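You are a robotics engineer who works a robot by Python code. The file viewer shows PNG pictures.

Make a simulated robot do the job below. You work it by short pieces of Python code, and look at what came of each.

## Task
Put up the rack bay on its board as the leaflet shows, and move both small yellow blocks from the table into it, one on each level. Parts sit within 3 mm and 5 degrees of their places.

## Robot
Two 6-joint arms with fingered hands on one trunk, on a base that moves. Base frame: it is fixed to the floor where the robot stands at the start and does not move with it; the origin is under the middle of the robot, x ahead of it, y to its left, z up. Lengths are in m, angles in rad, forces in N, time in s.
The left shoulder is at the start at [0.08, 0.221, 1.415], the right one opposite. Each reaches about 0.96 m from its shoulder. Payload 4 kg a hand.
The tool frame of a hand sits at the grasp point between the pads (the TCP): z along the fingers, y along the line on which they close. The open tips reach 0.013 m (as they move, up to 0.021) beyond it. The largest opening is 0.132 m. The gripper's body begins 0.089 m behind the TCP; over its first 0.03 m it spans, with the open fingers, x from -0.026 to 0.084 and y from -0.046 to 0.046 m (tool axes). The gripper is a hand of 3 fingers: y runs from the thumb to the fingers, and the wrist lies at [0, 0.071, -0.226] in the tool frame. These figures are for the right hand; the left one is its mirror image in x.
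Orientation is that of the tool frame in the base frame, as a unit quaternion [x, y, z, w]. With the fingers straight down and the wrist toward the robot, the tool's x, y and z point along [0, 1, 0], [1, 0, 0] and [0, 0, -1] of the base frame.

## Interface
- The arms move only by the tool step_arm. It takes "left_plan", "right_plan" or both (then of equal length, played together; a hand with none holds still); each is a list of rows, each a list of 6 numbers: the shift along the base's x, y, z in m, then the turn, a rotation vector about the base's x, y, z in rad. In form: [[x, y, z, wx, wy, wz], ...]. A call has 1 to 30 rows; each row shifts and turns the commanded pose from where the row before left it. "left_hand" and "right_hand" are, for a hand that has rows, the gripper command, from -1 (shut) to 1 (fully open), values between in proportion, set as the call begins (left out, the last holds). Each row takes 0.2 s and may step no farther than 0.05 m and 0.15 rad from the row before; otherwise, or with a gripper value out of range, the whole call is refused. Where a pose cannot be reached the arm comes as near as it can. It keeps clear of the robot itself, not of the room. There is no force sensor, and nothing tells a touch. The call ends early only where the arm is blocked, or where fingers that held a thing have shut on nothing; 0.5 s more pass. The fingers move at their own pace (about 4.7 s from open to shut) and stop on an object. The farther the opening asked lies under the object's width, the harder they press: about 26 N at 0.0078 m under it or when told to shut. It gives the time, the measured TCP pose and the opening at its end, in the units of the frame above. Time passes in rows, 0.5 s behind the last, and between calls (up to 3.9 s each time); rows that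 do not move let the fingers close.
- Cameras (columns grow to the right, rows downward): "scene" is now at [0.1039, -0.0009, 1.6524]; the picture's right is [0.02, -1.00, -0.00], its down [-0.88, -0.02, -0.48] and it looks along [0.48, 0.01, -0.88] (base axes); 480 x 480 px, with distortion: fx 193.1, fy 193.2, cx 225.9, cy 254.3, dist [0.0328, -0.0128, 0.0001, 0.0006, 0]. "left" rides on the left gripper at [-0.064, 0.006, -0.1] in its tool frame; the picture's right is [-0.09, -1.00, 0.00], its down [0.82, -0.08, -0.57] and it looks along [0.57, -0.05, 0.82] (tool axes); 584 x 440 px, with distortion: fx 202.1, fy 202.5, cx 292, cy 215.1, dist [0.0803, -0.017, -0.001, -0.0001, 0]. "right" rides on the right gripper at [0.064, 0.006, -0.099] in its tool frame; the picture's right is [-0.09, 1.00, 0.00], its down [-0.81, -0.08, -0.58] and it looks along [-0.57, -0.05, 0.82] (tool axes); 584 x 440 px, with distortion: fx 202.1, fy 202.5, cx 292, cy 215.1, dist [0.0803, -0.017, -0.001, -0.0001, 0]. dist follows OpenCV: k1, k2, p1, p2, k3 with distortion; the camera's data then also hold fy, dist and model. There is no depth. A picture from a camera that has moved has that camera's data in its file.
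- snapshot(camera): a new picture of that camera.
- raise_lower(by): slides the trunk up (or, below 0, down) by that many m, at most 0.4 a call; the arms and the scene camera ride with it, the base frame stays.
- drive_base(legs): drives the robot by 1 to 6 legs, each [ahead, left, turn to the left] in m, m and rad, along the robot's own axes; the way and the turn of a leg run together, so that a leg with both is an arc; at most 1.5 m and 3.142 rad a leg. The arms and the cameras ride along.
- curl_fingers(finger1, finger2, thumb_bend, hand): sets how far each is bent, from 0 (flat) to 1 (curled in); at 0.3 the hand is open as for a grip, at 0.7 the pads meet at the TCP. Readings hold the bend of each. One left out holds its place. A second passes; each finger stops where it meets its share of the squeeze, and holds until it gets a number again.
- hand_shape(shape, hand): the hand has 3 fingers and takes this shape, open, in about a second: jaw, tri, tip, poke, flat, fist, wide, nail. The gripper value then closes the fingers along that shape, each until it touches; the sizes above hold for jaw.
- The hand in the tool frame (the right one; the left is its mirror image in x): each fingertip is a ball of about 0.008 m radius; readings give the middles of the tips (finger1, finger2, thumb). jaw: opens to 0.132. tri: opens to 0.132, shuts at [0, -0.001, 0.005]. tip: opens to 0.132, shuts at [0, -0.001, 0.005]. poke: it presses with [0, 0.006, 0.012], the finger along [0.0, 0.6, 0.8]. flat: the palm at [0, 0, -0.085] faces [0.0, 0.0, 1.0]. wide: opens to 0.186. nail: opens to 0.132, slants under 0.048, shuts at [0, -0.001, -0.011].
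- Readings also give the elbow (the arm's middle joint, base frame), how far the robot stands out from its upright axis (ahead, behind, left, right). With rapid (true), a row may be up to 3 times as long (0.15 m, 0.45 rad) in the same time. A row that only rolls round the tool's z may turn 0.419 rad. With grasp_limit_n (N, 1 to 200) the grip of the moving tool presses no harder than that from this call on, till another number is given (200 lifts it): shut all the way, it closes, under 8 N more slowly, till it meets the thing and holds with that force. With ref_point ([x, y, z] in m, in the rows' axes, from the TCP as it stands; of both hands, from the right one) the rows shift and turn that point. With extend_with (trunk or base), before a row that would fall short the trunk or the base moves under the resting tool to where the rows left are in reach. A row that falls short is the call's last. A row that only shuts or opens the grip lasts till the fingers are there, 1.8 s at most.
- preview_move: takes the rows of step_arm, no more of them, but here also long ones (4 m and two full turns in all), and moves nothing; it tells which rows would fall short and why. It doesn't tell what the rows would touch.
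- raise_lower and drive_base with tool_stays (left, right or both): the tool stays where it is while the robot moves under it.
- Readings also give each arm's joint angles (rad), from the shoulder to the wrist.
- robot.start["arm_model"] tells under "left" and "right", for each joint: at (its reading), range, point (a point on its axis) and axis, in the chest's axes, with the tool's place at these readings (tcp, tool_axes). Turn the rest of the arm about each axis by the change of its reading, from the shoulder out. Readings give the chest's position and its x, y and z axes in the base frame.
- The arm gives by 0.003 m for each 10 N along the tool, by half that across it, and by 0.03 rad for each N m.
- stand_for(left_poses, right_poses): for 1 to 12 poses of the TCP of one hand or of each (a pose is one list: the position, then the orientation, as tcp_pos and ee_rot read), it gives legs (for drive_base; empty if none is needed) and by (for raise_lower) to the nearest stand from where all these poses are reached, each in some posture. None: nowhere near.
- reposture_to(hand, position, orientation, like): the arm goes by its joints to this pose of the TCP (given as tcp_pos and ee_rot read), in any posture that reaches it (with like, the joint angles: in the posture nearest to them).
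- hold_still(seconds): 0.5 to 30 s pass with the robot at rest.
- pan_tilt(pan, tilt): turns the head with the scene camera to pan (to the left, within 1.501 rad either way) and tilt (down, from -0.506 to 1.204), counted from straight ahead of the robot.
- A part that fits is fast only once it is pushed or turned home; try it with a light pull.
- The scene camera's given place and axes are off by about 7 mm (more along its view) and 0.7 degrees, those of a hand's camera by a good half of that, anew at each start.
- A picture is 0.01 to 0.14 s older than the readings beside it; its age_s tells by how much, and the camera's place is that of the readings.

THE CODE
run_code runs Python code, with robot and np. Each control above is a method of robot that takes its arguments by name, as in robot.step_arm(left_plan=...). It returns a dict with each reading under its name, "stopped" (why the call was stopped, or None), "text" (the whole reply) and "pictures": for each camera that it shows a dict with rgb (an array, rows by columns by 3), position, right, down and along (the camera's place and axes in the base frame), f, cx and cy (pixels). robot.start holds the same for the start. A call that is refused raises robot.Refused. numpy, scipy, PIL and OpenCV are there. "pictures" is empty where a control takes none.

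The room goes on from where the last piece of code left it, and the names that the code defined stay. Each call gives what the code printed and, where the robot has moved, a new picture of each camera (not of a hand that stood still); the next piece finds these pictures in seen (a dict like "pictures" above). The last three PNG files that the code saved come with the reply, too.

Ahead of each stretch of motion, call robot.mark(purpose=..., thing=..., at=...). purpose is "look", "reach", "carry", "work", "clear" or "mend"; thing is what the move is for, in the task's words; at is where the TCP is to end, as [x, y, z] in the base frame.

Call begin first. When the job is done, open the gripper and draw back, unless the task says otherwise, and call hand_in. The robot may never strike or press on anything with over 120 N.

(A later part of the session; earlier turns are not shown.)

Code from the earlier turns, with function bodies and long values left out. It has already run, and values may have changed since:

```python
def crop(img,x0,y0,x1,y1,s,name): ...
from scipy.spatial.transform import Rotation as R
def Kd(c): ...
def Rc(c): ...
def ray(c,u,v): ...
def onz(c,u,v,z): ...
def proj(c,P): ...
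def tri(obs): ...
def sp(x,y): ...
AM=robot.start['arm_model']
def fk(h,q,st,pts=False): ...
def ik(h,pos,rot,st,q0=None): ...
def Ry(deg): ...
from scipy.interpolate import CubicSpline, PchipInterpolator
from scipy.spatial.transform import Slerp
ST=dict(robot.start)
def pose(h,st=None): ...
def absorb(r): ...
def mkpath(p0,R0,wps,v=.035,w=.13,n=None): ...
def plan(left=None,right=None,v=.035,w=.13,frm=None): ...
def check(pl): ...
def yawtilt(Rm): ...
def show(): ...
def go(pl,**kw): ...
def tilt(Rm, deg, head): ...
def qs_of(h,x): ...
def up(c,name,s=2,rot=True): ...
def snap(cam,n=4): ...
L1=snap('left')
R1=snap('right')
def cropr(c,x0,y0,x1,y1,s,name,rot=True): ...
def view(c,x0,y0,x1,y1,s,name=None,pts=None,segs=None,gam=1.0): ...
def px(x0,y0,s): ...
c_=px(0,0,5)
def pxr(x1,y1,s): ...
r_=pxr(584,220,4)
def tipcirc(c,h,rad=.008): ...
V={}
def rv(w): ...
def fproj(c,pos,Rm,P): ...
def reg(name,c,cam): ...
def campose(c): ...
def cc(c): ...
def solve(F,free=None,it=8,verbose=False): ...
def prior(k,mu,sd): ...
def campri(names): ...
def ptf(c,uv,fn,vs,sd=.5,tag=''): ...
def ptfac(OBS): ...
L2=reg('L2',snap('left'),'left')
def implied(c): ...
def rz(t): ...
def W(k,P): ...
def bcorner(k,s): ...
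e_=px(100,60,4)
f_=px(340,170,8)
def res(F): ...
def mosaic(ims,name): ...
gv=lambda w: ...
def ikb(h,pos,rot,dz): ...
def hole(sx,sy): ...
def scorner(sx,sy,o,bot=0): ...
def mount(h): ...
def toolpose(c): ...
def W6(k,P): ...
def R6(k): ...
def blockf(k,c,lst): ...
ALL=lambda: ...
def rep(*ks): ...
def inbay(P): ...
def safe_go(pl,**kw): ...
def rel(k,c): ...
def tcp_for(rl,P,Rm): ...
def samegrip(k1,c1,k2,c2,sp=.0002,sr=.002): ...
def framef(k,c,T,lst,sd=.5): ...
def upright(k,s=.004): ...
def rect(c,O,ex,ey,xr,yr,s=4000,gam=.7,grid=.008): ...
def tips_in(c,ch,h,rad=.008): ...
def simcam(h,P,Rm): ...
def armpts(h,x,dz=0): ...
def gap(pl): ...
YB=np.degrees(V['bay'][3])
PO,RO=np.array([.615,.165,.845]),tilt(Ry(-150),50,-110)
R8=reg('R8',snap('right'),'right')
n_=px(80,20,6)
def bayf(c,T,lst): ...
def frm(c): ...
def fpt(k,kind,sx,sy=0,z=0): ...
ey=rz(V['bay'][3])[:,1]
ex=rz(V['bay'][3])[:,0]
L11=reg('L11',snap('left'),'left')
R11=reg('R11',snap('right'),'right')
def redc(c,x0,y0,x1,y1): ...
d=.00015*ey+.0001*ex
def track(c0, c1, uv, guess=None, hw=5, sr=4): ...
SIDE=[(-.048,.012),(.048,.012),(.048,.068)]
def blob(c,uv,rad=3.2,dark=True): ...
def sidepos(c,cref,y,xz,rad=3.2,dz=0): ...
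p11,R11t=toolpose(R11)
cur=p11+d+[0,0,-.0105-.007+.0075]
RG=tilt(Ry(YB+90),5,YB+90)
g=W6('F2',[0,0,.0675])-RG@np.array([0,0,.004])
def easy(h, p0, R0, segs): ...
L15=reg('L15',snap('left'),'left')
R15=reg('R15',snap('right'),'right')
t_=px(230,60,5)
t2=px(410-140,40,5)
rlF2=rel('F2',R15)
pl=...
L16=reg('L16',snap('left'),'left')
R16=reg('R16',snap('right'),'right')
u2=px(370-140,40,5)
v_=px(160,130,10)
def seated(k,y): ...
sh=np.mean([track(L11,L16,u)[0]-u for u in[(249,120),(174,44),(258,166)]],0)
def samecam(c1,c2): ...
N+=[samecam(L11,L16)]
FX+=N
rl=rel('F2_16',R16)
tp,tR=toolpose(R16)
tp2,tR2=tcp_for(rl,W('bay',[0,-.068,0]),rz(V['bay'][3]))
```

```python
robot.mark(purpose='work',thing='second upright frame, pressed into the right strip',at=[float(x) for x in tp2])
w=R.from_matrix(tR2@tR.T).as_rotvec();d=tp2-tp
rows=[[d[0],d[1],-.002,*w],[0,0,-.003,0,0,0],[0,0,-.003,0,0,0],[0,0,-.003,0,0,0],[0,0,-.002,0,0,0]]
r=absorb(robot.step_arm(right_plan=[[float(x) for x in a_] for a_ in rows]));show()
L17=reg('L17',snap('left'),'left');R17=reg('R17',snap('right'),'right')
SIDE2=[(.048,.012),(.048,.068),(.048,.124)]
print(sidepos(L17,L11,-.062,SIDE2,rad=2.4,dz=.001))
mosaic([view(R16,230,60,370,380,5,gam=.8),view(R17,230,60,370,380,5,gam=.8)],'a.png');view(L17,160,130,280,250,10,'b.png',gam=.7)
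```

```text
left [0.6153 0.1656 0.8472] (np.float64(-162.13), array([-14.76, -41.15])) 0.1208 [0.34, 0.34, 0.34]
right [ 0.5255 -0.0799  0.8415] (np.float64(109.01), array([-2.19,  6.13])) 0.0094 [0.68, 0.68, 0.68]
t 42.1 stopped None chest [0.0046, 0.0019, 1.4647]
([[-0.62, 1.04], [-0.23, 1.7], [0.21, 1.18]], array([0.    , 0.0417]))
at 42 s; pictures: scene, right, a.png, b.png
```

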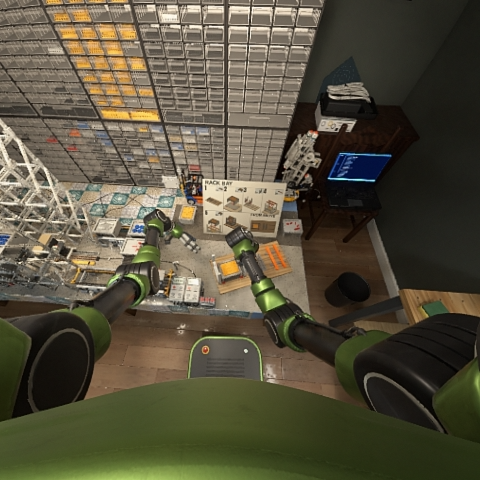

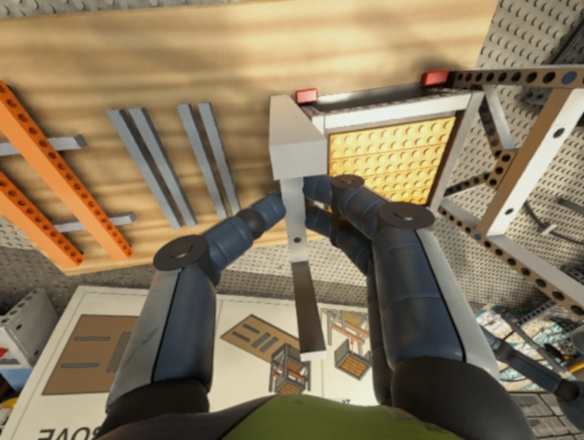

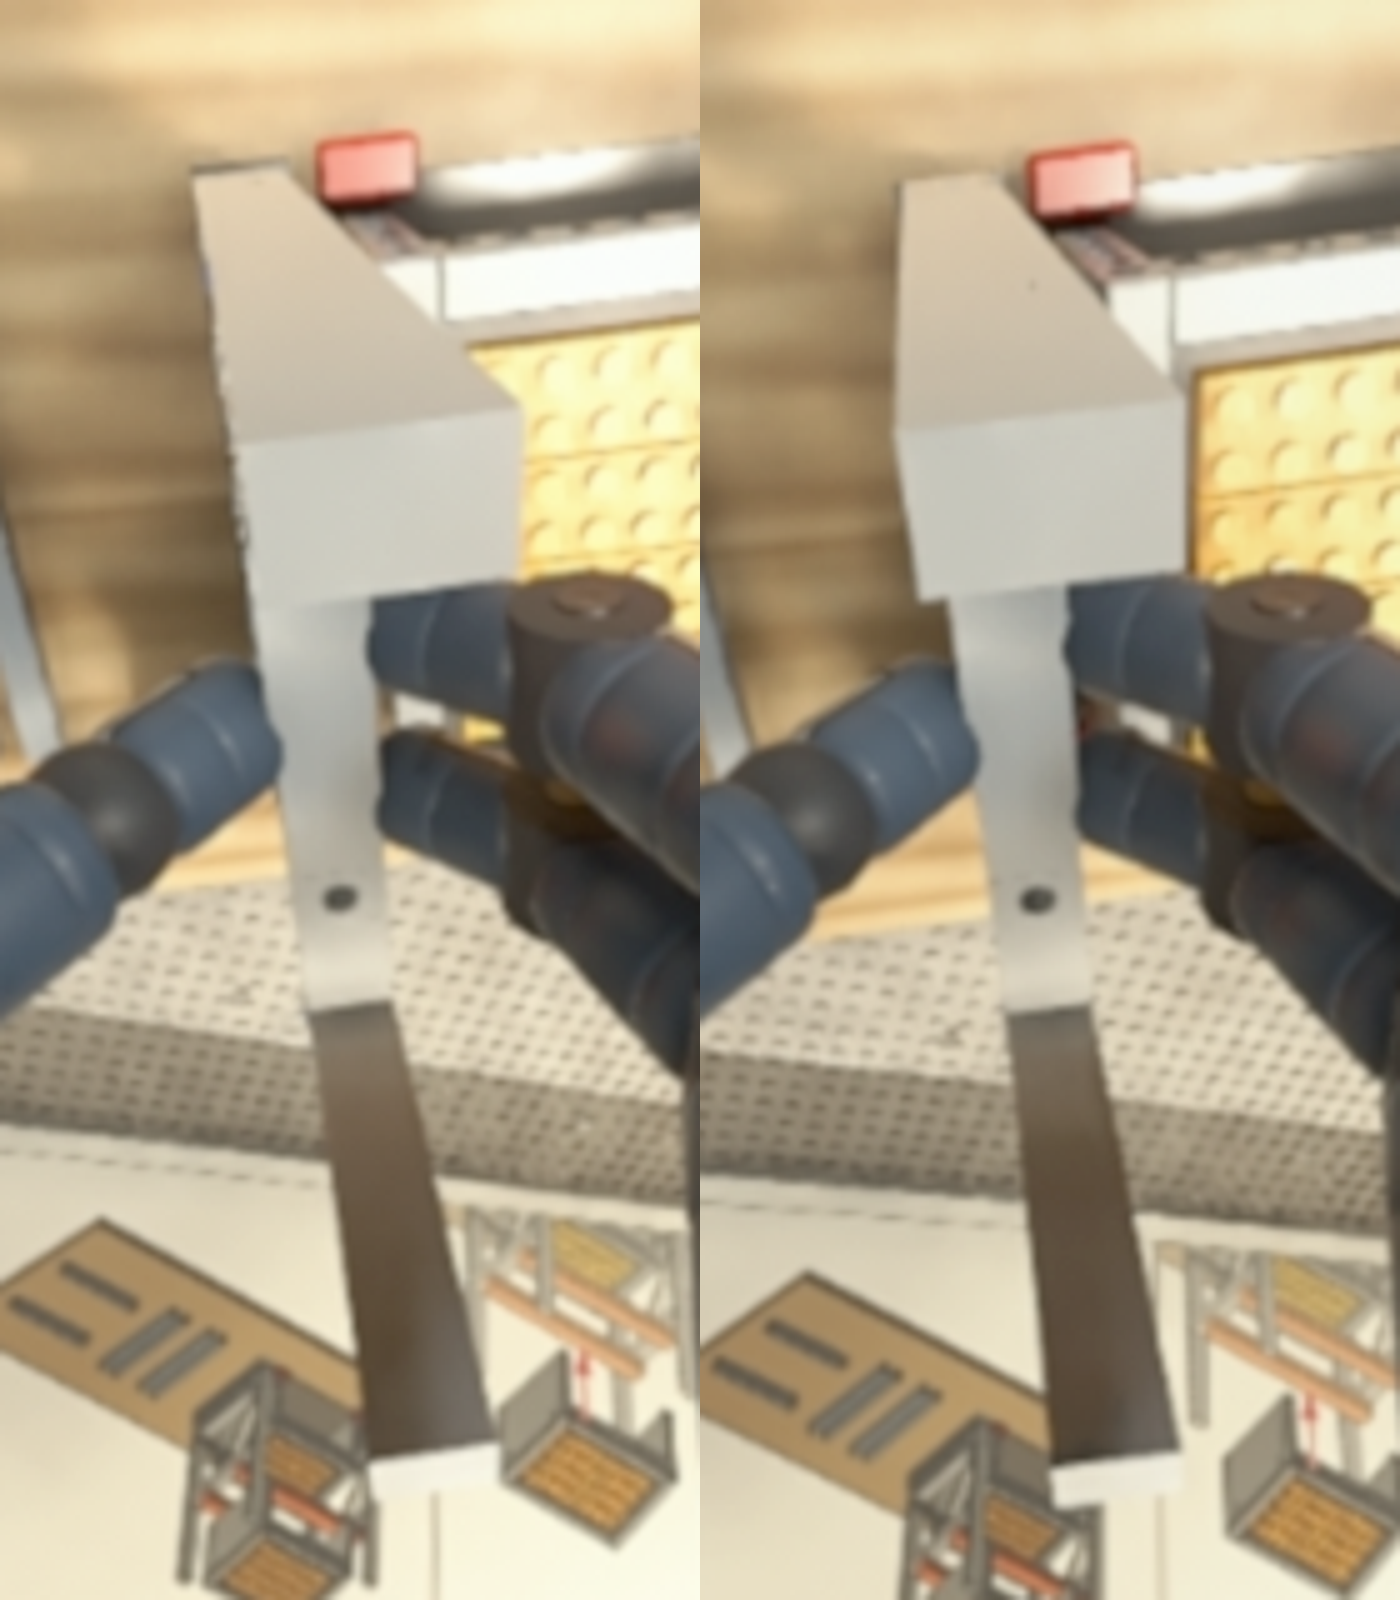

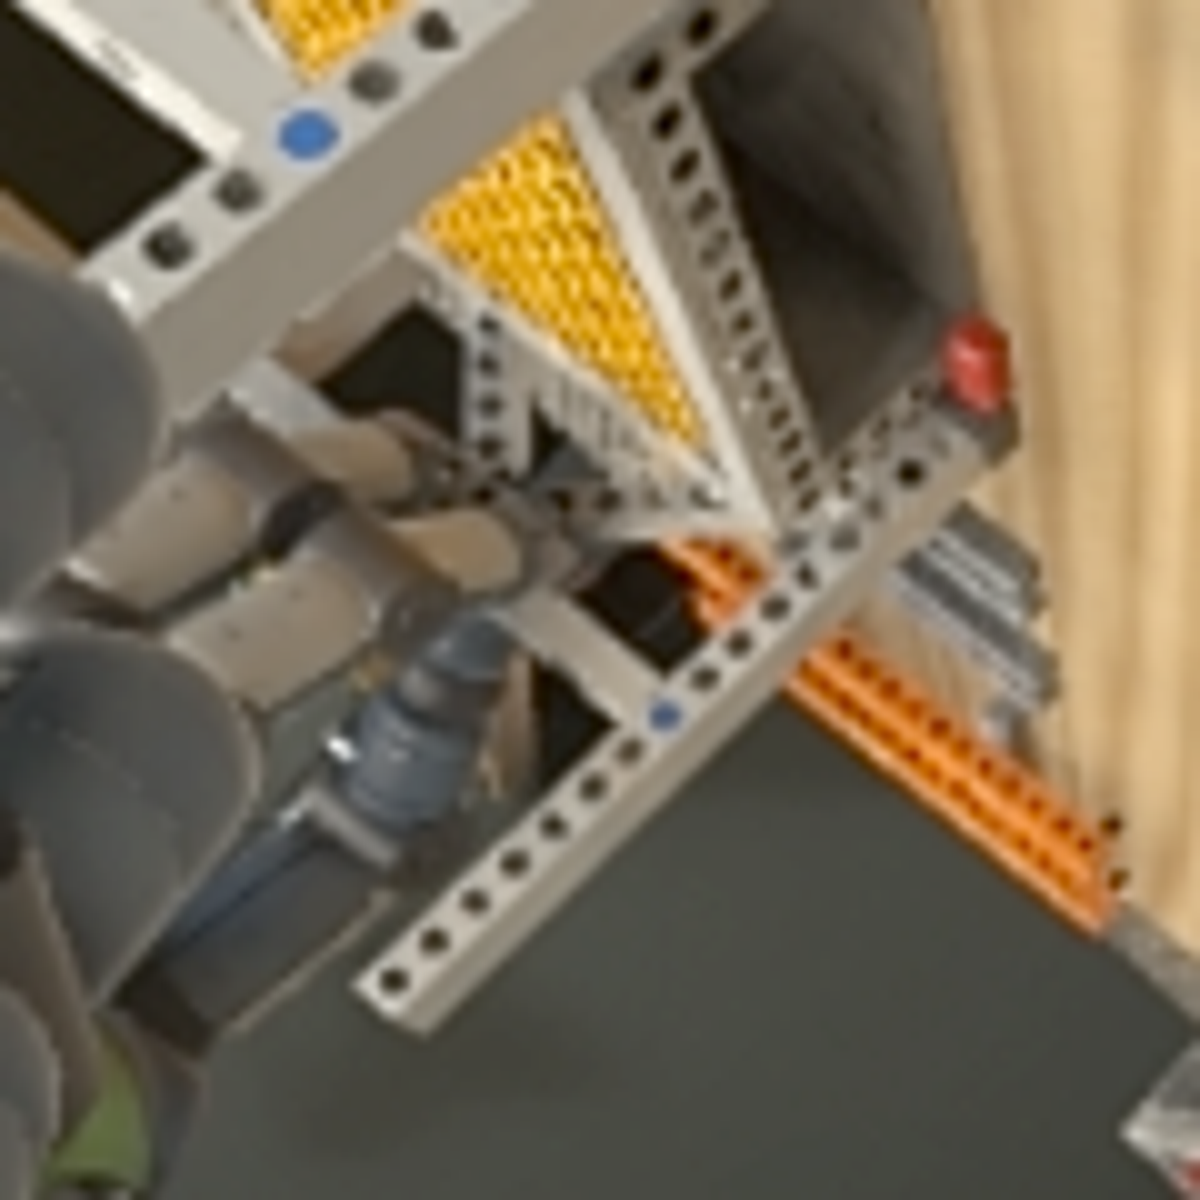

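```python
t3=px(230-140,60,5)
V['F2_17']=np.r_[W('bay',[0,-.068,.001]),V['bay'][3],0,0]
N=framef('F2_17',R17,t3,[((897,434),('top',-1,-1)),((1183,396),('top',-1,1)),((921,603),('topin',-1,-1)),((1184,570),('topin',-1,1)),((1038,900),('hole',1)),((1007,1013),('junc',1,-1)),((1090,1005),('junc',1,1)),((1052,1465),('topin',1,-1)),((1177,1447),('topin',1,1)),((906,183),('bot',-1,-1)),((995,173),('bot',-1,1))])
N+=framef('F2_17',L17,v_,[((665,715),('blue',1,1)),((393,980),('side',.048,1,.124)),((910,471),('side',.048,1,.012))])+[samecam(L11,L17)]
def autoblob(k,c,lst,rad=4):
    out=[]
    for s in lst:
        uv=fproj(c,*campose(c),fpt(k,*s)())[0];out.append((blob(c,uv,rad),s))
    return framef(k,c,lambda *x:x,out)
N+=autoblob('F1f',R17,[('hole',-1)],8)+autoblob('F1f',R17,[('hole',1),('side',0,-1,.06)],5.5)
for c,box,sy in[(R17,(290,82,325,108),-1),(R17,(415,64,452,90),1)]:
    N.append(ptf(c,redc(c,*box),(lambda sy=sy:W('bay',V['stop']*[-1,sy,1])),['bay','stop'],sd=.7,tag='stop'))
FX+=N;sd=solve(ALL(),it=5);rep('F2_17','n_R17');res(N)
print('pins',inbay(W6('F2_17',[[-.04,0,0],[.04,0,0],[0,0,.068]])));print(toolpose(R17)[0],yawtilt(toolpose(R17)[1]))
```

```text
F2_17 [ 0.5242 -0.0765  0.7705  0.3374  0.0272  0.0014] +- [0.0006 0.0005 0.0009 0.0027 0.0029 0.0026] [19.33  1.56  0.08]
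n_R17 [-0.0017  0.0002 -0.0005 -0.0005  0.0006  0.0018] +- [0.0004 0.0005 0.0004 0.0018 0.0017 0.0017] [-0.03  0.03  0.1 ]
R17 F2_17('top', -1, -1)[ 0.  -0.4]; R17 F2_17('top', -1, 1)[0.  0.6]; R17 F2_17('topin', -1, -1)[ 0.4 -0.4]; R17 F2_17('topin', -1, 1)[-0.6  0.2]; R17 F2_17('hole', 1)[0.1 0. ]; R17 F2_17('junc', 1, -1)[-0.2  0. ]; R17 F2_17('junc', 1, 1)[ 0.4 -0.5]; R17 F2_17('topin', 1, -1)[-0.4  0.1]; R17 F2_17('topin', 1, 1)[0.7 0.4]; R17 F2_17('bot', -1, -1)[ 0.3 -0.3]; R17 F2_17('bot', -1, 1)[-0.5 -0.1]; L17 F2_17('blue', 1, 1)[ 0.3 -0. ]; L17 F2_17('side', 0.048, 1, 0.124)[ 0.2 -0. ]; L17 F2_17('side', 0.048, 1, 0.012)[0.2 0.3]; samecam[-0.  -0.   0.  -0.  -0.  -0.1]; R17 F1f('hole', -1)[-0.1 -0.3]; R17 F1f('hole', 1)[-0.3 -0.1]; R17 F1f('side', 0, -1, 0.06)[0.2 0. ]; R17 stop[0.4 3.4]; R17 stop[-0.2 -0.3]
pins [[-0.0398 -0.0672  0.0003]
 [ 0.0402 -0.0676  0.001 ]
 [-0.0004 -0.0692  0.0686]]
[ 0.5254 -0.0801  0.8404] (np.float64(109.35), array([-2.17,  6.21]))
at 42 s; pictures: none, as the robot has not moved
```

```python
d=.0013*ey+.0002*ex
r=absorb(robot.step_arm(right_plan=[[float(d[0]),float(d[1]),-.001,0,0,0],[0,0,-.003,0,0,0],[0,0,-.003,0,0,0]]));show()
L18=reg('L18',snap('left'),'left');R18=reg('R18',snap('right'),'right')
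s18=sidepos(L18,L11,-.062,SIDE2,rad=2.4);print('pressed',s18)
if np.mean(np.array(s18[0])[:,1])<.6:
    r=absorb(robot.step_arm(right_plan=[[0,0,.003,0,0,0],[0,0,.003,0,0,0],[0,0,.002,0,0,0]]));show()
    L19=reg('L19',snap('left'),'left');R19=reg('R19',snap('right'),'right')
    print('pulled',sidepos(L19,L11,-.062,SIDE2,rad=2.4))
    mosaic([view(R18,230,60,370,380,5,gam=.8),view(R19,230,60,370,380,5,gam=.8)],'a.png');view(L19,160,130,280,250,10,'b.png',gam=.7)
```

```text
left [0.6147 0.1674 0.8466] (np.float64(-162.13), array([-14.76, -41.15])) 0.1208 [0.34, 0.34, 0.34]
right [ 0.5257 -0.0779  0.8386] (np.float64(109.27), array([-1.96,  6.05])) 0.0102 [0.68, 0.68, 0.67]
t 42.9 stopped None chest [0.0038, 0.0014, 1.4647]
pressed ([[-0.52, -0.78], [-0.14, -0.29], [0.22, -0.21]], array([0.4583, 0.0833]))
left [0.6158 0.1668 0.8457] (np.float64(-162.13), array([-14.76, -41.15])) 0.1208 [0.34, 0.34, 0.34]
right [ 0.5241 -0.0779  0.8407] (np.float64(109.25), array([-2.29,  6.  ])) 0.0092 [0.68, 0.68, 0.67]
t 44.0 stopped None chest [0.0045, 0.0005, 1.4645]
pulled ([[-0.59, -0.72], [-0.26, -0.33], [-0.03, -0.28]], array([-0.0833,  0.0833]))
at 44 s; pictures: scene, a.png, b.png
```

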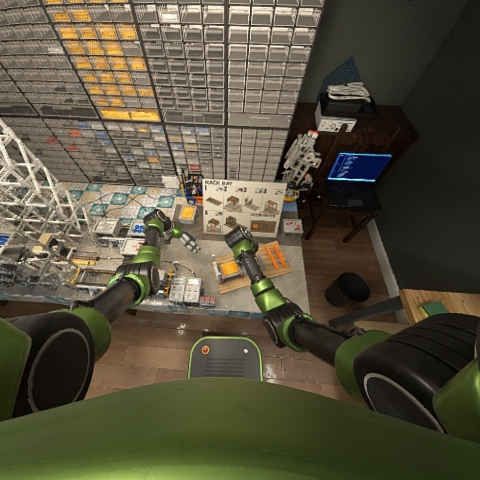

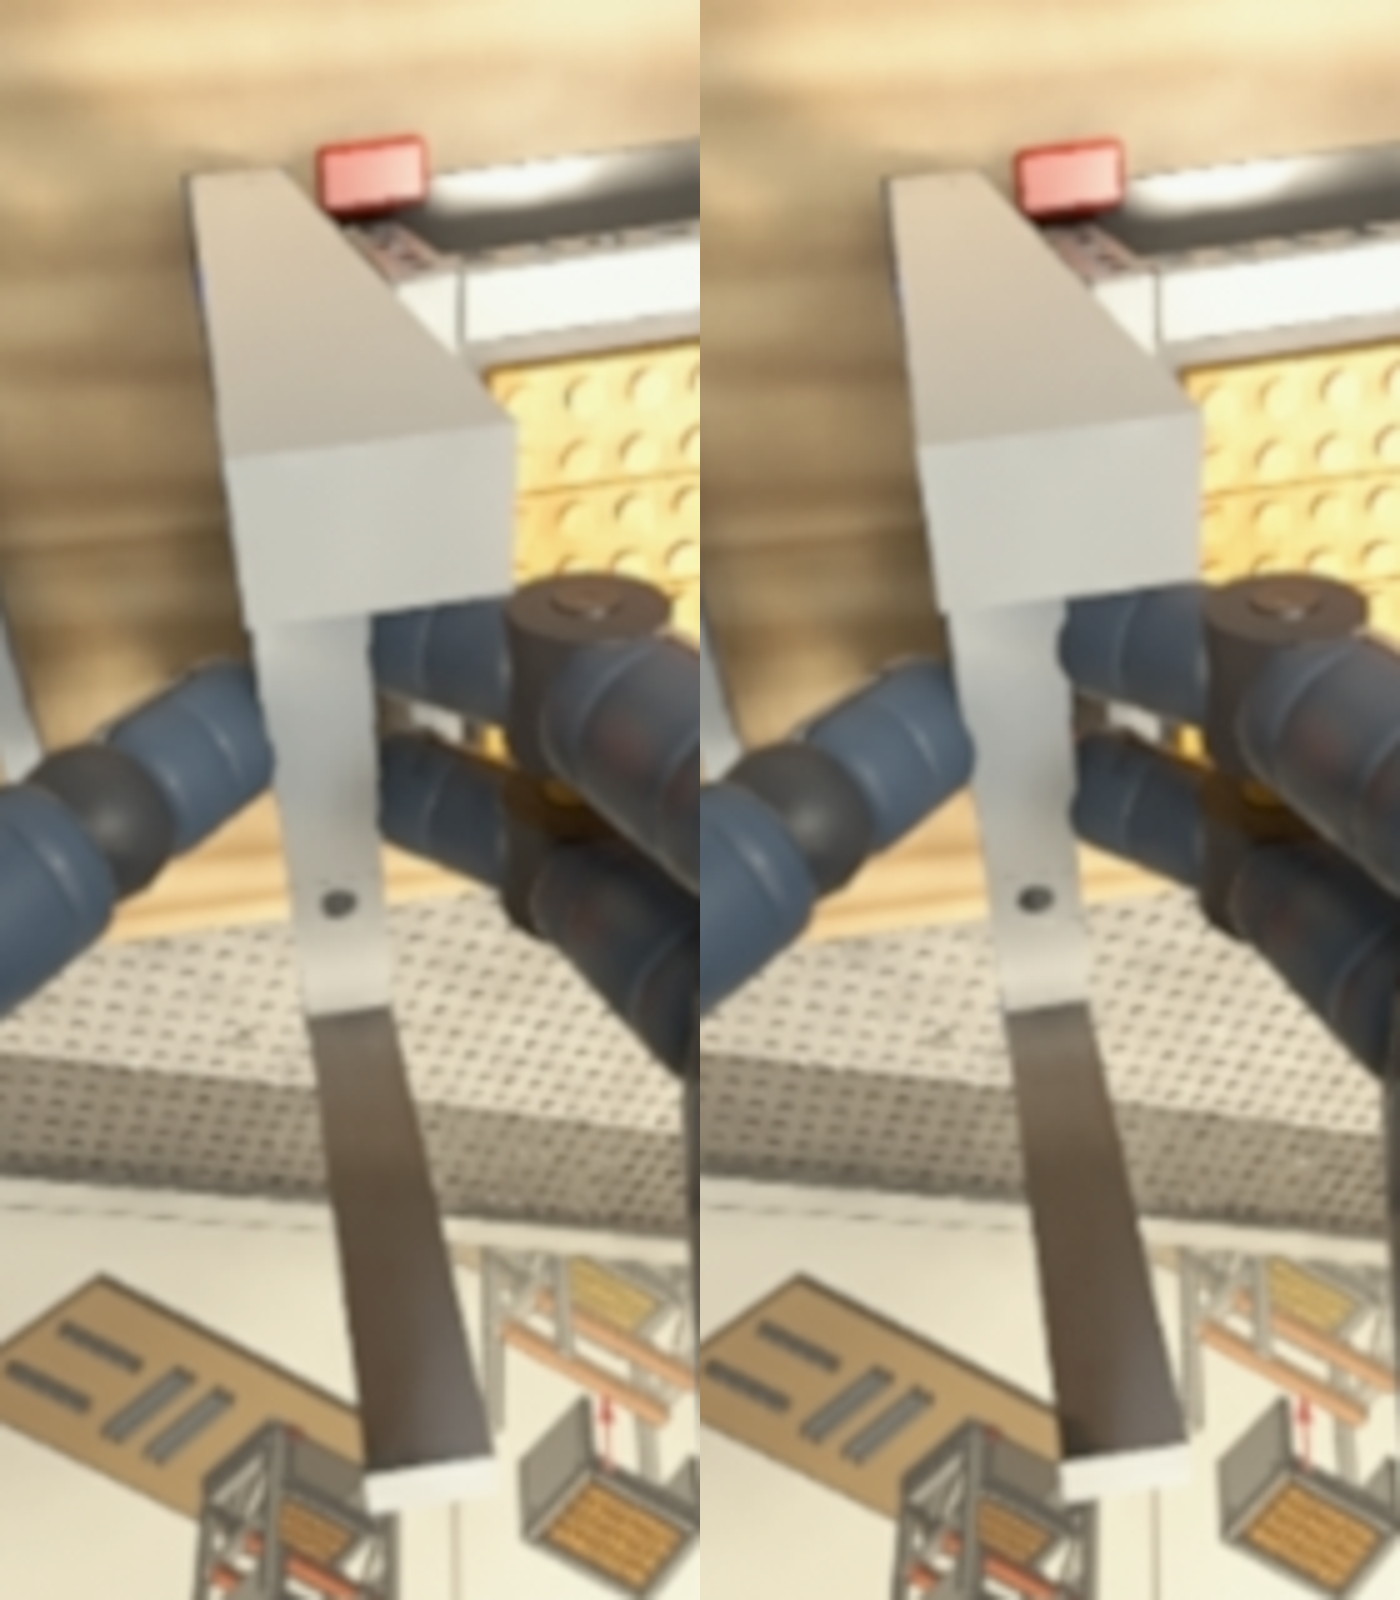

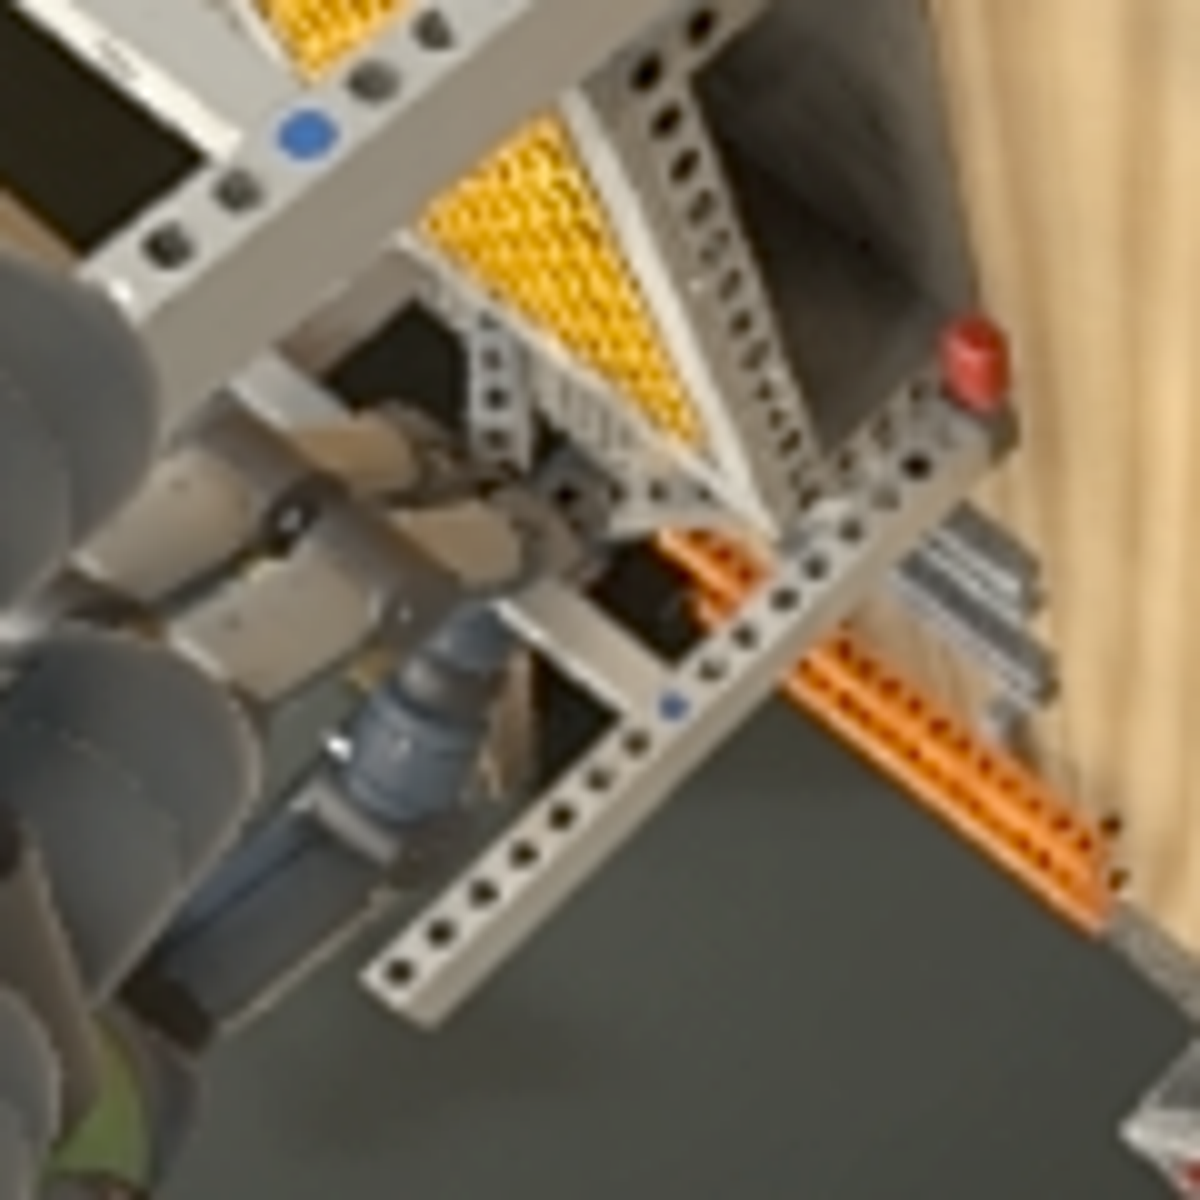

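```python
view(R15,70,50,250,250,7,'a.png',gam=.9);view(R16,0,60,160,270,6,'b.png',gam=.9);view(R8,60,55,230,235,7,'c.png',gam=.9)
```

```text
at 44 s; pictures: a.png, b.png, c.png
```

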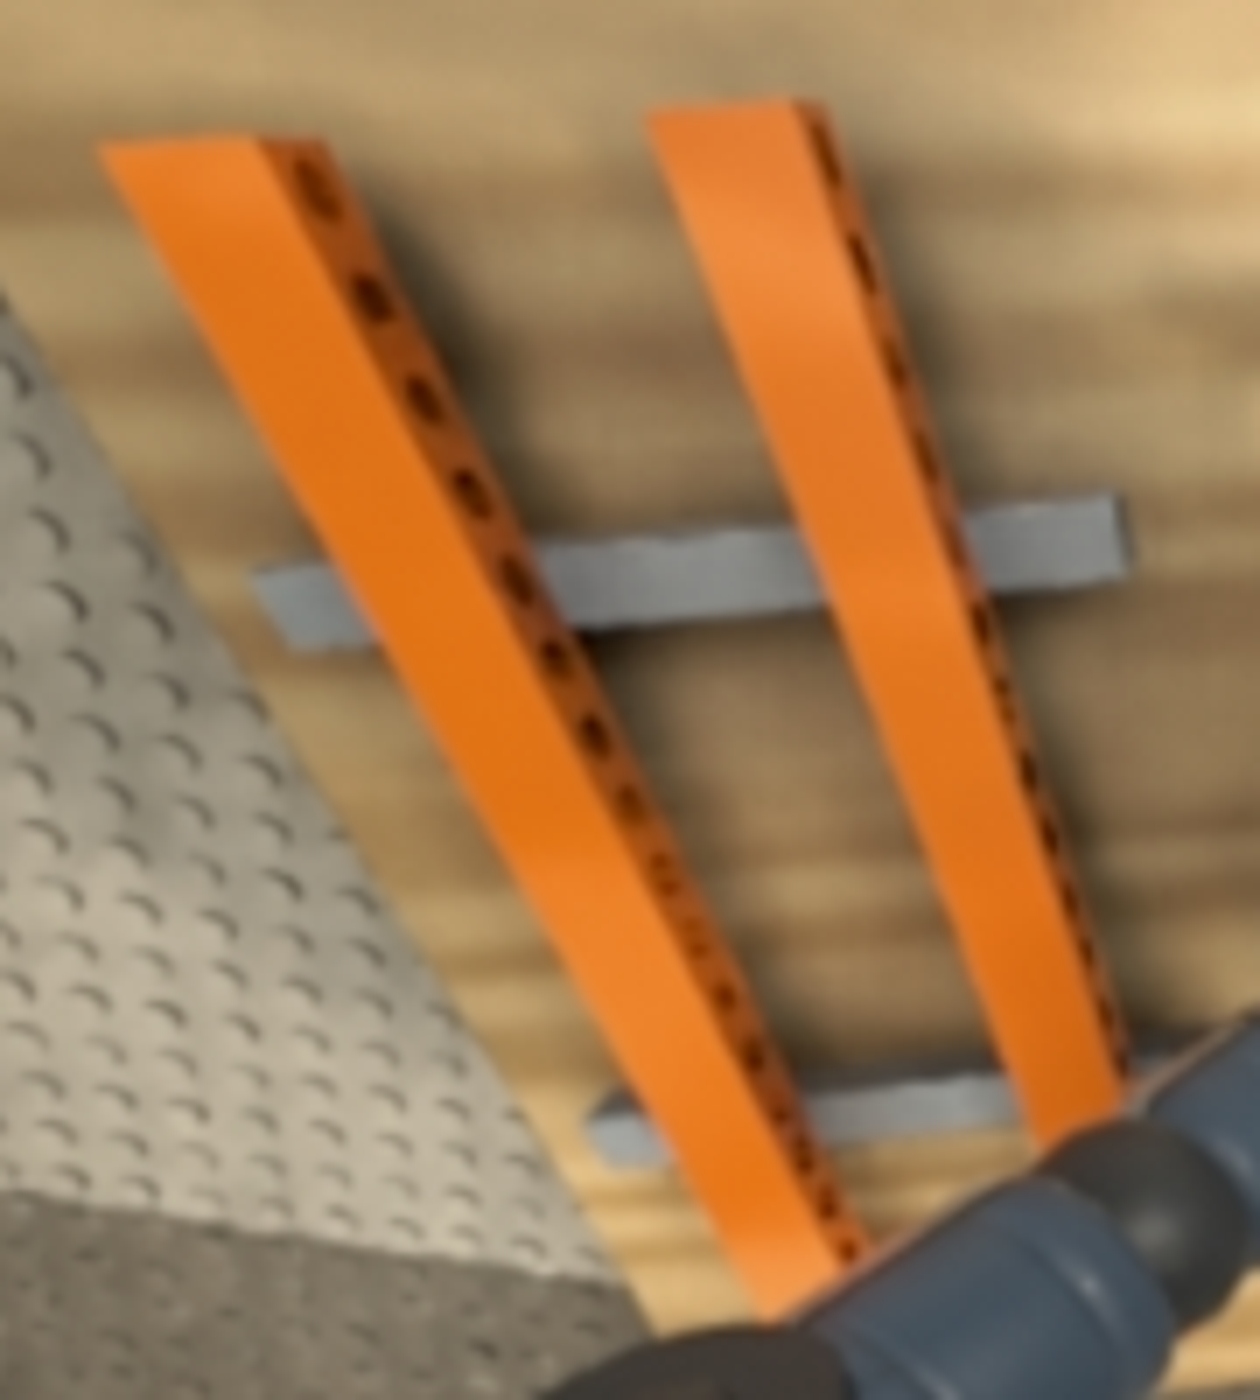

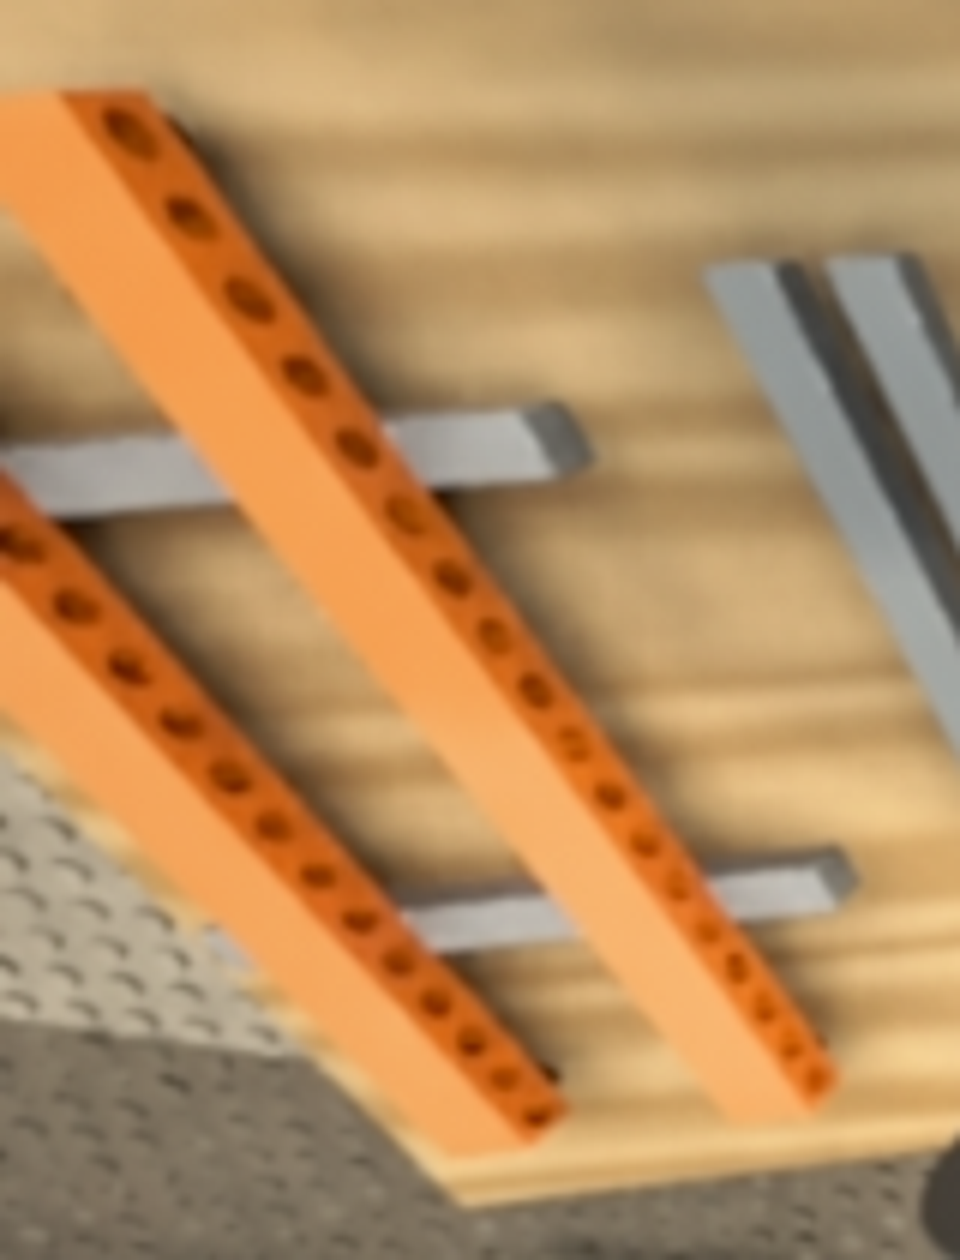

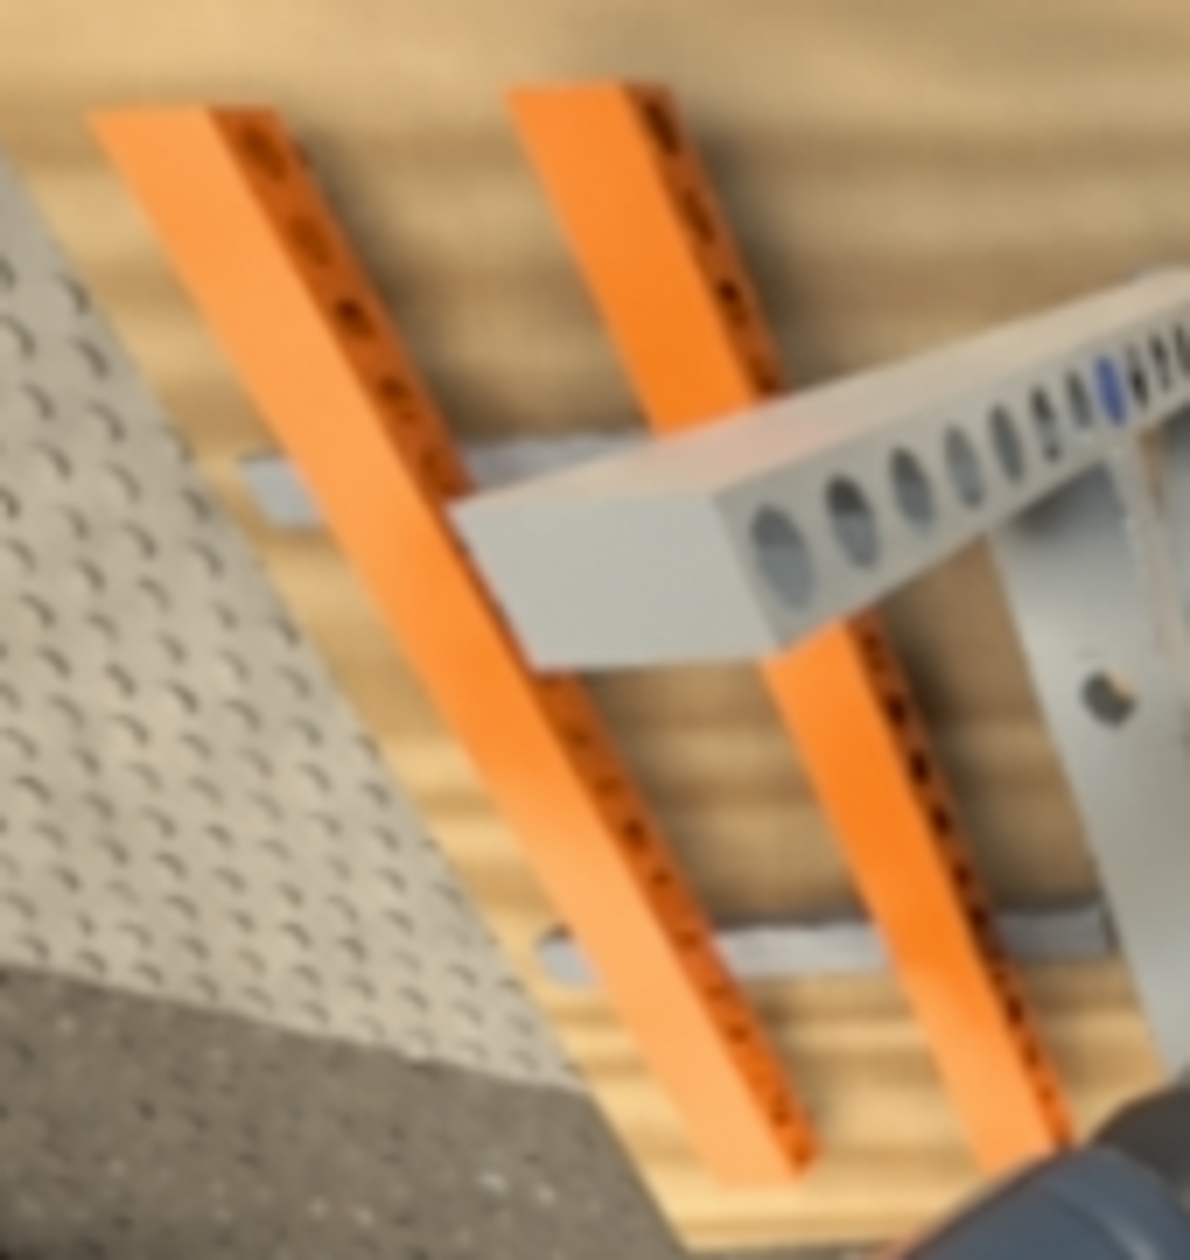

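```python
V['md']=np.array([.072,.006,.010])
def beamf(k,c,T,lst,sd=.5): return [ptf(c,T(*uv),(lambda s=s:W6(k,V['md']*np.array(s))),[k,'md'],sd=sd,tag=k+str(np.round(s,1))) for uv,s in lst]
V['M1']=np.r_[W('bay',[0,-.238,0]),V['bay'][3],0,0];V['M2']=np.r_[W('bay',[0,-.281,0]),V['bay'][3],0,0]
a1=px(70,50,7);a2=px(0,60,6);a3=px(60,55,7);H=68/72
N=beamf('M1',R15,a1,[((643,110),(-1,-1,1)),((789,99),(-1,1,1)),((826,102),(-1,1,0))])+beamf('M2',R15,a1,[((94,145),(-1,-1,1)),((251,135),(-1,1,1)),((326,139),(-1,1,0))])
N+=beamf('M1',R16,a2,[((57,90),(-1,1,1)),((146,91),(-1,1,0)),((730,1124),(1,-1,1)),((815,1115),(1,1,1)),((840,1080),(1,1,0)),((131,134),(-H,1,.5))])+beamf('M2',R16,a2,[((440,1158),(1,-1,1)),((530,1148),(1,1,1)),((571,1109),(1,1,0))])
N+=beamf('M1',R8,a3,[((501,89),(-1,-1,1)),((619,82),(-1,1,1)),((668,86),(-1,1,0))])+beamf('M2',R8,a3,[((83,111),(-1,-1,1)),((206,105),(-1,1,1)),((275,107),(-1,1,0)),((719,1187),(1,-1,1)),((800,1180),(1,1,1)),((822,1146),(1,1,0))])
N+=beamf('M1',L1,c_,[((92,747),(1,-1,1))],1)+beamf('M2',L1,c_,[((20,815),(1,-1,1))],1)+beamf('M1',R1,r_,[((1088,236),(1,-1,1)),((1052,236),(1,1,1))])+beamf('M2',R1,r_,[((1215,238),(1,-1,1)),((1180,238),(1,1,1))])+[upright('M1',.002),upright('M2',.002)]
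FX+=N;sd=solve(ALL(),it=6);rep('md','M1','M2');res(N);print(inbay(V['M1'][:3]),inbay(V['M2'][:3]))
t,M=mount('right')
for nm,uv,x in[('finger distal hub',(366,179),.022),('finger mid hub',(427,215),.024),('thumb distal',(232,224),0),('thumb hub',(160,256),.013)]:
    r=M@R8['R'].T@ray(R8,*uv)[1];print(nm,t+r*(x-t[0])/r[0])
for x in(-.024,.024):
    for z in(.85,.89,.92):
        for tl in(0,3,6):
            P=W('bay',[x,0,0]);P[2]=z;m,q=ikb('right',P,tilt(Ry(YB+180),tl,YB+180),.05);print(x,z,tl,round(m,3),q.round(2))
```

```text
md [0.0719 0.0064 0.0096] +- [0.0002 0.0001 0.0003] 
M1 [ 0.581  -0.2378  0.7702  0.3388  0.0001 -0.0004] +- [0.0006 0.0005 0.0011 0.003  0.002  0.0019] [19.41  0.   -0.02]
M2 [ 0.5956 -0.2795  0.7699  0.3401 -0.0001 -0.0001] +- [0.0007 0.0006 0.0011 0.0032 0.002  0.002 ] [19.48 -0.   -0.01]
R15 M1[-1 -1  1][-0.5  0.1]; R15 M1[-1  1  1][0.2 0.2]; R15 M1[-1  1  0][0.2 0.3]; R15 M2[-1 -1  1][0.1 0.1]; R15 M2[-1  1  1][0.4 0. ]; R15 M2[-1  1  0][-0.3 -0.2]; R16 M1[-1  1  1][-0.2  0.1]; R16 M1[-1  1  0][-0.3 -0.3]; R16 M1[ 1 -1  1][0.1 0.2]; R16 M1[1 1 1][-0.7  0. ]; R16 M1[1 1 0][ 0.2 -0.3]; R16 M1[-0.9  1.   0.5][0.3 0.1]; R16 M2[ 1 -1  1][ 1. -0.]; R16 M2[1 1 1][-0.1 -0. ]; R16 M2[1 1 0][ 0. -0.]; R8 M1[-1 -1  1][-0.1 -0. ]; R8 M1[-1  1  1][0.1 0. ]; R8 M1[-1  1  0][ 0.3 -0.3]; R8 M2[-1 -1  1][0.2 0.1]; R8 M2[-1  1  1][-0.3 -0.1]; R8 M2[-1  1  0][-0.1 -0.2]; R8 M2[ 1 -1  1][-0. -0.]; R8 M2[1 1 1][-0.7  0.3]; R8 M2[1 1 0][0.2 0.4]; L1 M1[ 1 -1  1][ 0.1 -0. ]; L1 M2[ 1 -1  1][-0.1  0. ]; R1 M1[ 1 -1  1][ 0.  -0.3]; R1 M1[1 1 1][ 0.3 -0.3]; R1 M2[ 1 -1  1][-0.5  0. ]; R1 M2[1 1 1][0. 0.]; upright[ 0.  -0.1]; upright[-0. -0.]
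[-0.0003 -0.2383  0.0004] [-0.0005 -0.2826  0.0001]
finger distal hub [ 0.022   0.037  -0.0145]
finger mid hub [ 0.024   0.0459 -0.0477]
thumb distal [ 0.     -0.0326 -0.0125]
thumb hub [ 0.013  -0.047  -0.0476]
-0.024 0.85 0 0.036 [-0.48 -0.02  0.    1.66 -0.11 -0.95 -2.97]
-0.024 0.85 3 0.024 [-0.48  0.01  0.    1.63 -0.1  -1.01 -2.98]
-0.024 0.85 6 0.014 [-0.48  0.05  0.    1.61 -0.08 -1.06 -2.99]
-0.024 0.89 0 0.022 [-0.48 -0.02  0.    1.77 -0.1  -1.07 -2.98]
-0.024 0.89 3 0.012 [-0.48  0.02 -0.    1.75 -0.09 -1.12 -2.99]
-0.024 0.89 6 0.004 [-0.48  0.05 -0.    1.72 -0.08 -1.18 -3.  ]
-0.024 0.92 0 0.012 [-0.48 -0.01  0.    1.85 -0.1  -1.15 -2.99]
-0.024 0.92 3 0.003 [-0.48  0.03 -0.    1.82 -0.09 -1.21 -3.  ]
-0.024 0.92 6 -0.004 [-0.48  0.06  0.    1.79 -0.08 -1.26 -3.01]
0.024 0.85 0 0.019 [-0.47  0.11 -0.    1.51 -0.1  -0.93 -2.98]
0.024 0.85 3 0.009 [-0.46  0.14  0.    1.48 -0.09 -0.98 -2.99]
0.024 0.85 6 0.0 [-0.46  0.18 -0.    1.45 -0.08 -1.03 -3.  ]
0.024 0.89 0 0.006 [-0.47  0.11 -0.    1.63 -0.09 -1.04 -3.  ]
0.024 0.89 3 -0.003 [-0.46  0.14  0.    1.6  -0.08 -1.1  -3.  ]
0.024 0.89 6 -0.009 [-0.46  0.18  0.    1.56 -0.07 -1.15 -3.01]
0.024 0.92 0 -0.003 [-0.47  0.12 -0.    1.7  -0.09 -1.13 -3.01]
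0.024 0.92 3 -0.01 [-0.46  0.15 -0.    1.67 -0.08 -1.18 -3.01]
0.024 0.92 6 -0.016 [-0.46  0.18  0.    1.64 -0.07 -1.23 -3.02]
at 44 s; pictures: none, as the robot has not moved
```

```python
V['B2']=np.array([.862,.247,.75,np.radians(-89),0,0])
# x of the block points to -y; its near wall is at y-
N=blockf('B2',L2,[(e_(1107,879),(1,-1,1)),(e_(1054,760),(1,-1,0)),(e_(1449,703),(-1,-1,1))][:2])+blockf('B2',L1,[(f_(231,349),(1,-1,1)),(f_(134,636),(1,1,1)),(f_(186,187),(1,-1,0)),(f_(640,173),(-1,-1,0))])
N+=[upright('B2',.001),dict(v=['B2','B1'],f=lambda:(V['B2'][2:3]-V['B1'][2:3])/.0005,tag='z')]
FX+=N;sd=solve(ALL(),it=6);rep('B2');res(N)
def ikb(h,pos,rot,dz,bx=0):
    st=dict(ST);st['chest position']=[.0045+bx,0,1.4146+dz];best=None
    lo,hi=np.array(AM[h]['range']).T
    q,e=ik(h,np.array(pos),rot,st,[0,.4,0,1.2,-.6,-1.6,-1.9])
    return float(round(np.delete(np.minimum(q-lo,hi-q),2).min()-e*100,2)),q
A=V['B2'][:3];YA=np.degrees(V['B2'][3])
K=[('left',(A[0],A[1],.793),Ry(YA)),('left',W('bay',[0,0,.125]),Ry(YB-180)),('left',W('bay',[0,0,.19]),Ry(YB-180)),('left',PO,RO),
('right',V['M1'][:3]+[0,0,.009],RG),('right',V['M1'][:3]+[0,0,.09],RG),('right',W('bay',[0,-.068,.1]),RG),('right',W('bay',[.024,0,.08]),tilt(Ry(YB+180),5,YB+180)),('right',W('bay',[0,-.05,.15]),tilt(Ry(YB+180),5,YB+180)),('right',W('bay',[-.024,0,.15]),tilt(Ry(YB+180),5,YB+180))]
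for bx in(.12,.16,.2):
    for dz in(.05,0,-.05,-.1,-.15,-.2): print(bx,dz,[ikb(h,P,Rm,dz,bx)[0] for h,P,Rm in K])
print(robot.stand_for(left_poses=[[float(x) for x in np.r_[K[0][1],R.from_matrix(K[0][2]).as_quat()]]])['text'])
S19=snap('scene');view(S19,130,260,340,400,6,'a.png',gam=.7)
print('table edge',onz(S19,226,312,.75),'floor seen to',onz(S19,226,314,0),'leg',onz(S19,266,322,0),'base',onz(S19,226,336,.25),onz(S19,262,360,.25))
```

```text
B2 [ 0.8637  0.2434  0.7499 -1.6707  0.0001  0.    ] +- [0.0009 0.0007 0.0011 0.0085 0.001  0.001 ] [-95.72   0.     0.  ]
L2 B2(1, -1, 1)[-0.3 -0.1]; L2 B2(1, -1, 0)[ 0.2 -0.2]; L1 B2(1, -1, 1)[0.5 0.7]; L1 B2(1, 1, 1)[ 0.1 -0.2]; L1 B2(1, -1, 0)[ 0.1 -0. ]; L1 B2(-1, -1, 0)[-0.8 -0.2]; upright[0. 0.]; z[0.2]
0.12 0.05 [-6.08, 0.52, 0.37, 0.28, 0.69, 0.49, 0.2, 0.18, 0.01, 0.19]
0.12 0 [-3.75, 0.4, 0.25, 0.35, 0.56, 0.37, 0.08, 0.15, -0.01, 0.16]
0.12 -0.05 [-1.68, 0.28, 0.12, 0.41, 0.44, 0.25, -0.04, 0.13, -0.02, 0.13]
0.12 -0.1 [0.12, 0.16, 0.0, 0.33, 0.32, 0.12, -0.15, 0.1, -0.04, 0.1]
0.12 -0.15 [0.46, 0.04, -0.11, 0.21, 0.2, 0.0, -0.26, 0.08, -0.05, 0.06]
0.12 -0.2 [0.34, -0.08, -0.22, 0.08, 0.08, -0.12, -0.36, 0.05, -0.08, -0.1]
0.16 0.05 [-3.31, 0.47, 0.32, 0.27, 0.68, 0.48, 0.16, 0.26, 0.08, 0.28]
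0.16 0 [-0.92, 0.35, 0.19, 0.34, 0.56, 0.36, 0.04, 0.23, 0.06, 0.24]
0.16 -0.05 [0.55, 0.23, 0.07, 0.4, 0.44, 0.24, -0.08, 0.2, 0.04, 0.19]
0.16 -0.1 [0.45, 0.11, -0.05, 0.3, 0.31, 0.11, -0.2, 0.16, 0.01, 0.1]
0.16 -0.15 [0.34, -0.02, -0.17, 0.17, 0.19, -0.02, -0.31, 0.13, -0.01, 0.03]
0.16 -0.2 [0.24, -0.13, -0.27, 0.04, 0.06, -0.15, -0.41, 0.1, -0.12, -0.15]
0.2 0.05 [-0.62, 0.41, 0.26, 0.25, 0.68, 0.48, 0.12, 0.37, 0.17, 0.36]
0.2 0 [0.63, 0.29, 0.14, 0.32, 0.56, 0.36, 0.0, 0.32, 0.14, 0.24]
0.2 -0.05 [0.48, 0.17, 0.01, 0.39, 0.44, 0.24, -0.12, 0.28, 0.11, 0.12]
0.2 -0.1 [0.36, 0.05, -0.11, 0.28, 0.31, 0.1, -0.24, 0.24, 0.03, 0.03]
0.2 -0.15 [0.26, -0.07, -0.22, 0.15, 0.19, -0.03, -0.36, 0.17, -0.04, -0.05]
0.2 -0.2 [0.16, -0.19, -0.32, 0.01, 0.05, -0.17, -0.46, 0.09, -0.16, -0.19]
legs: [[0.225, 0.0, 0.0]]
by: -0.3
table edge [0.3031 0.0068 0.75  ] floor seen to [0.4429 0.0093 0.    ] leg [ 0.3869 -0.3276  0.    ] base [0.2458 0.0049 0.25  ] [ 0.1082 -0.2341  0.25  ]
at 44 s; pictures: scene, a.png
```

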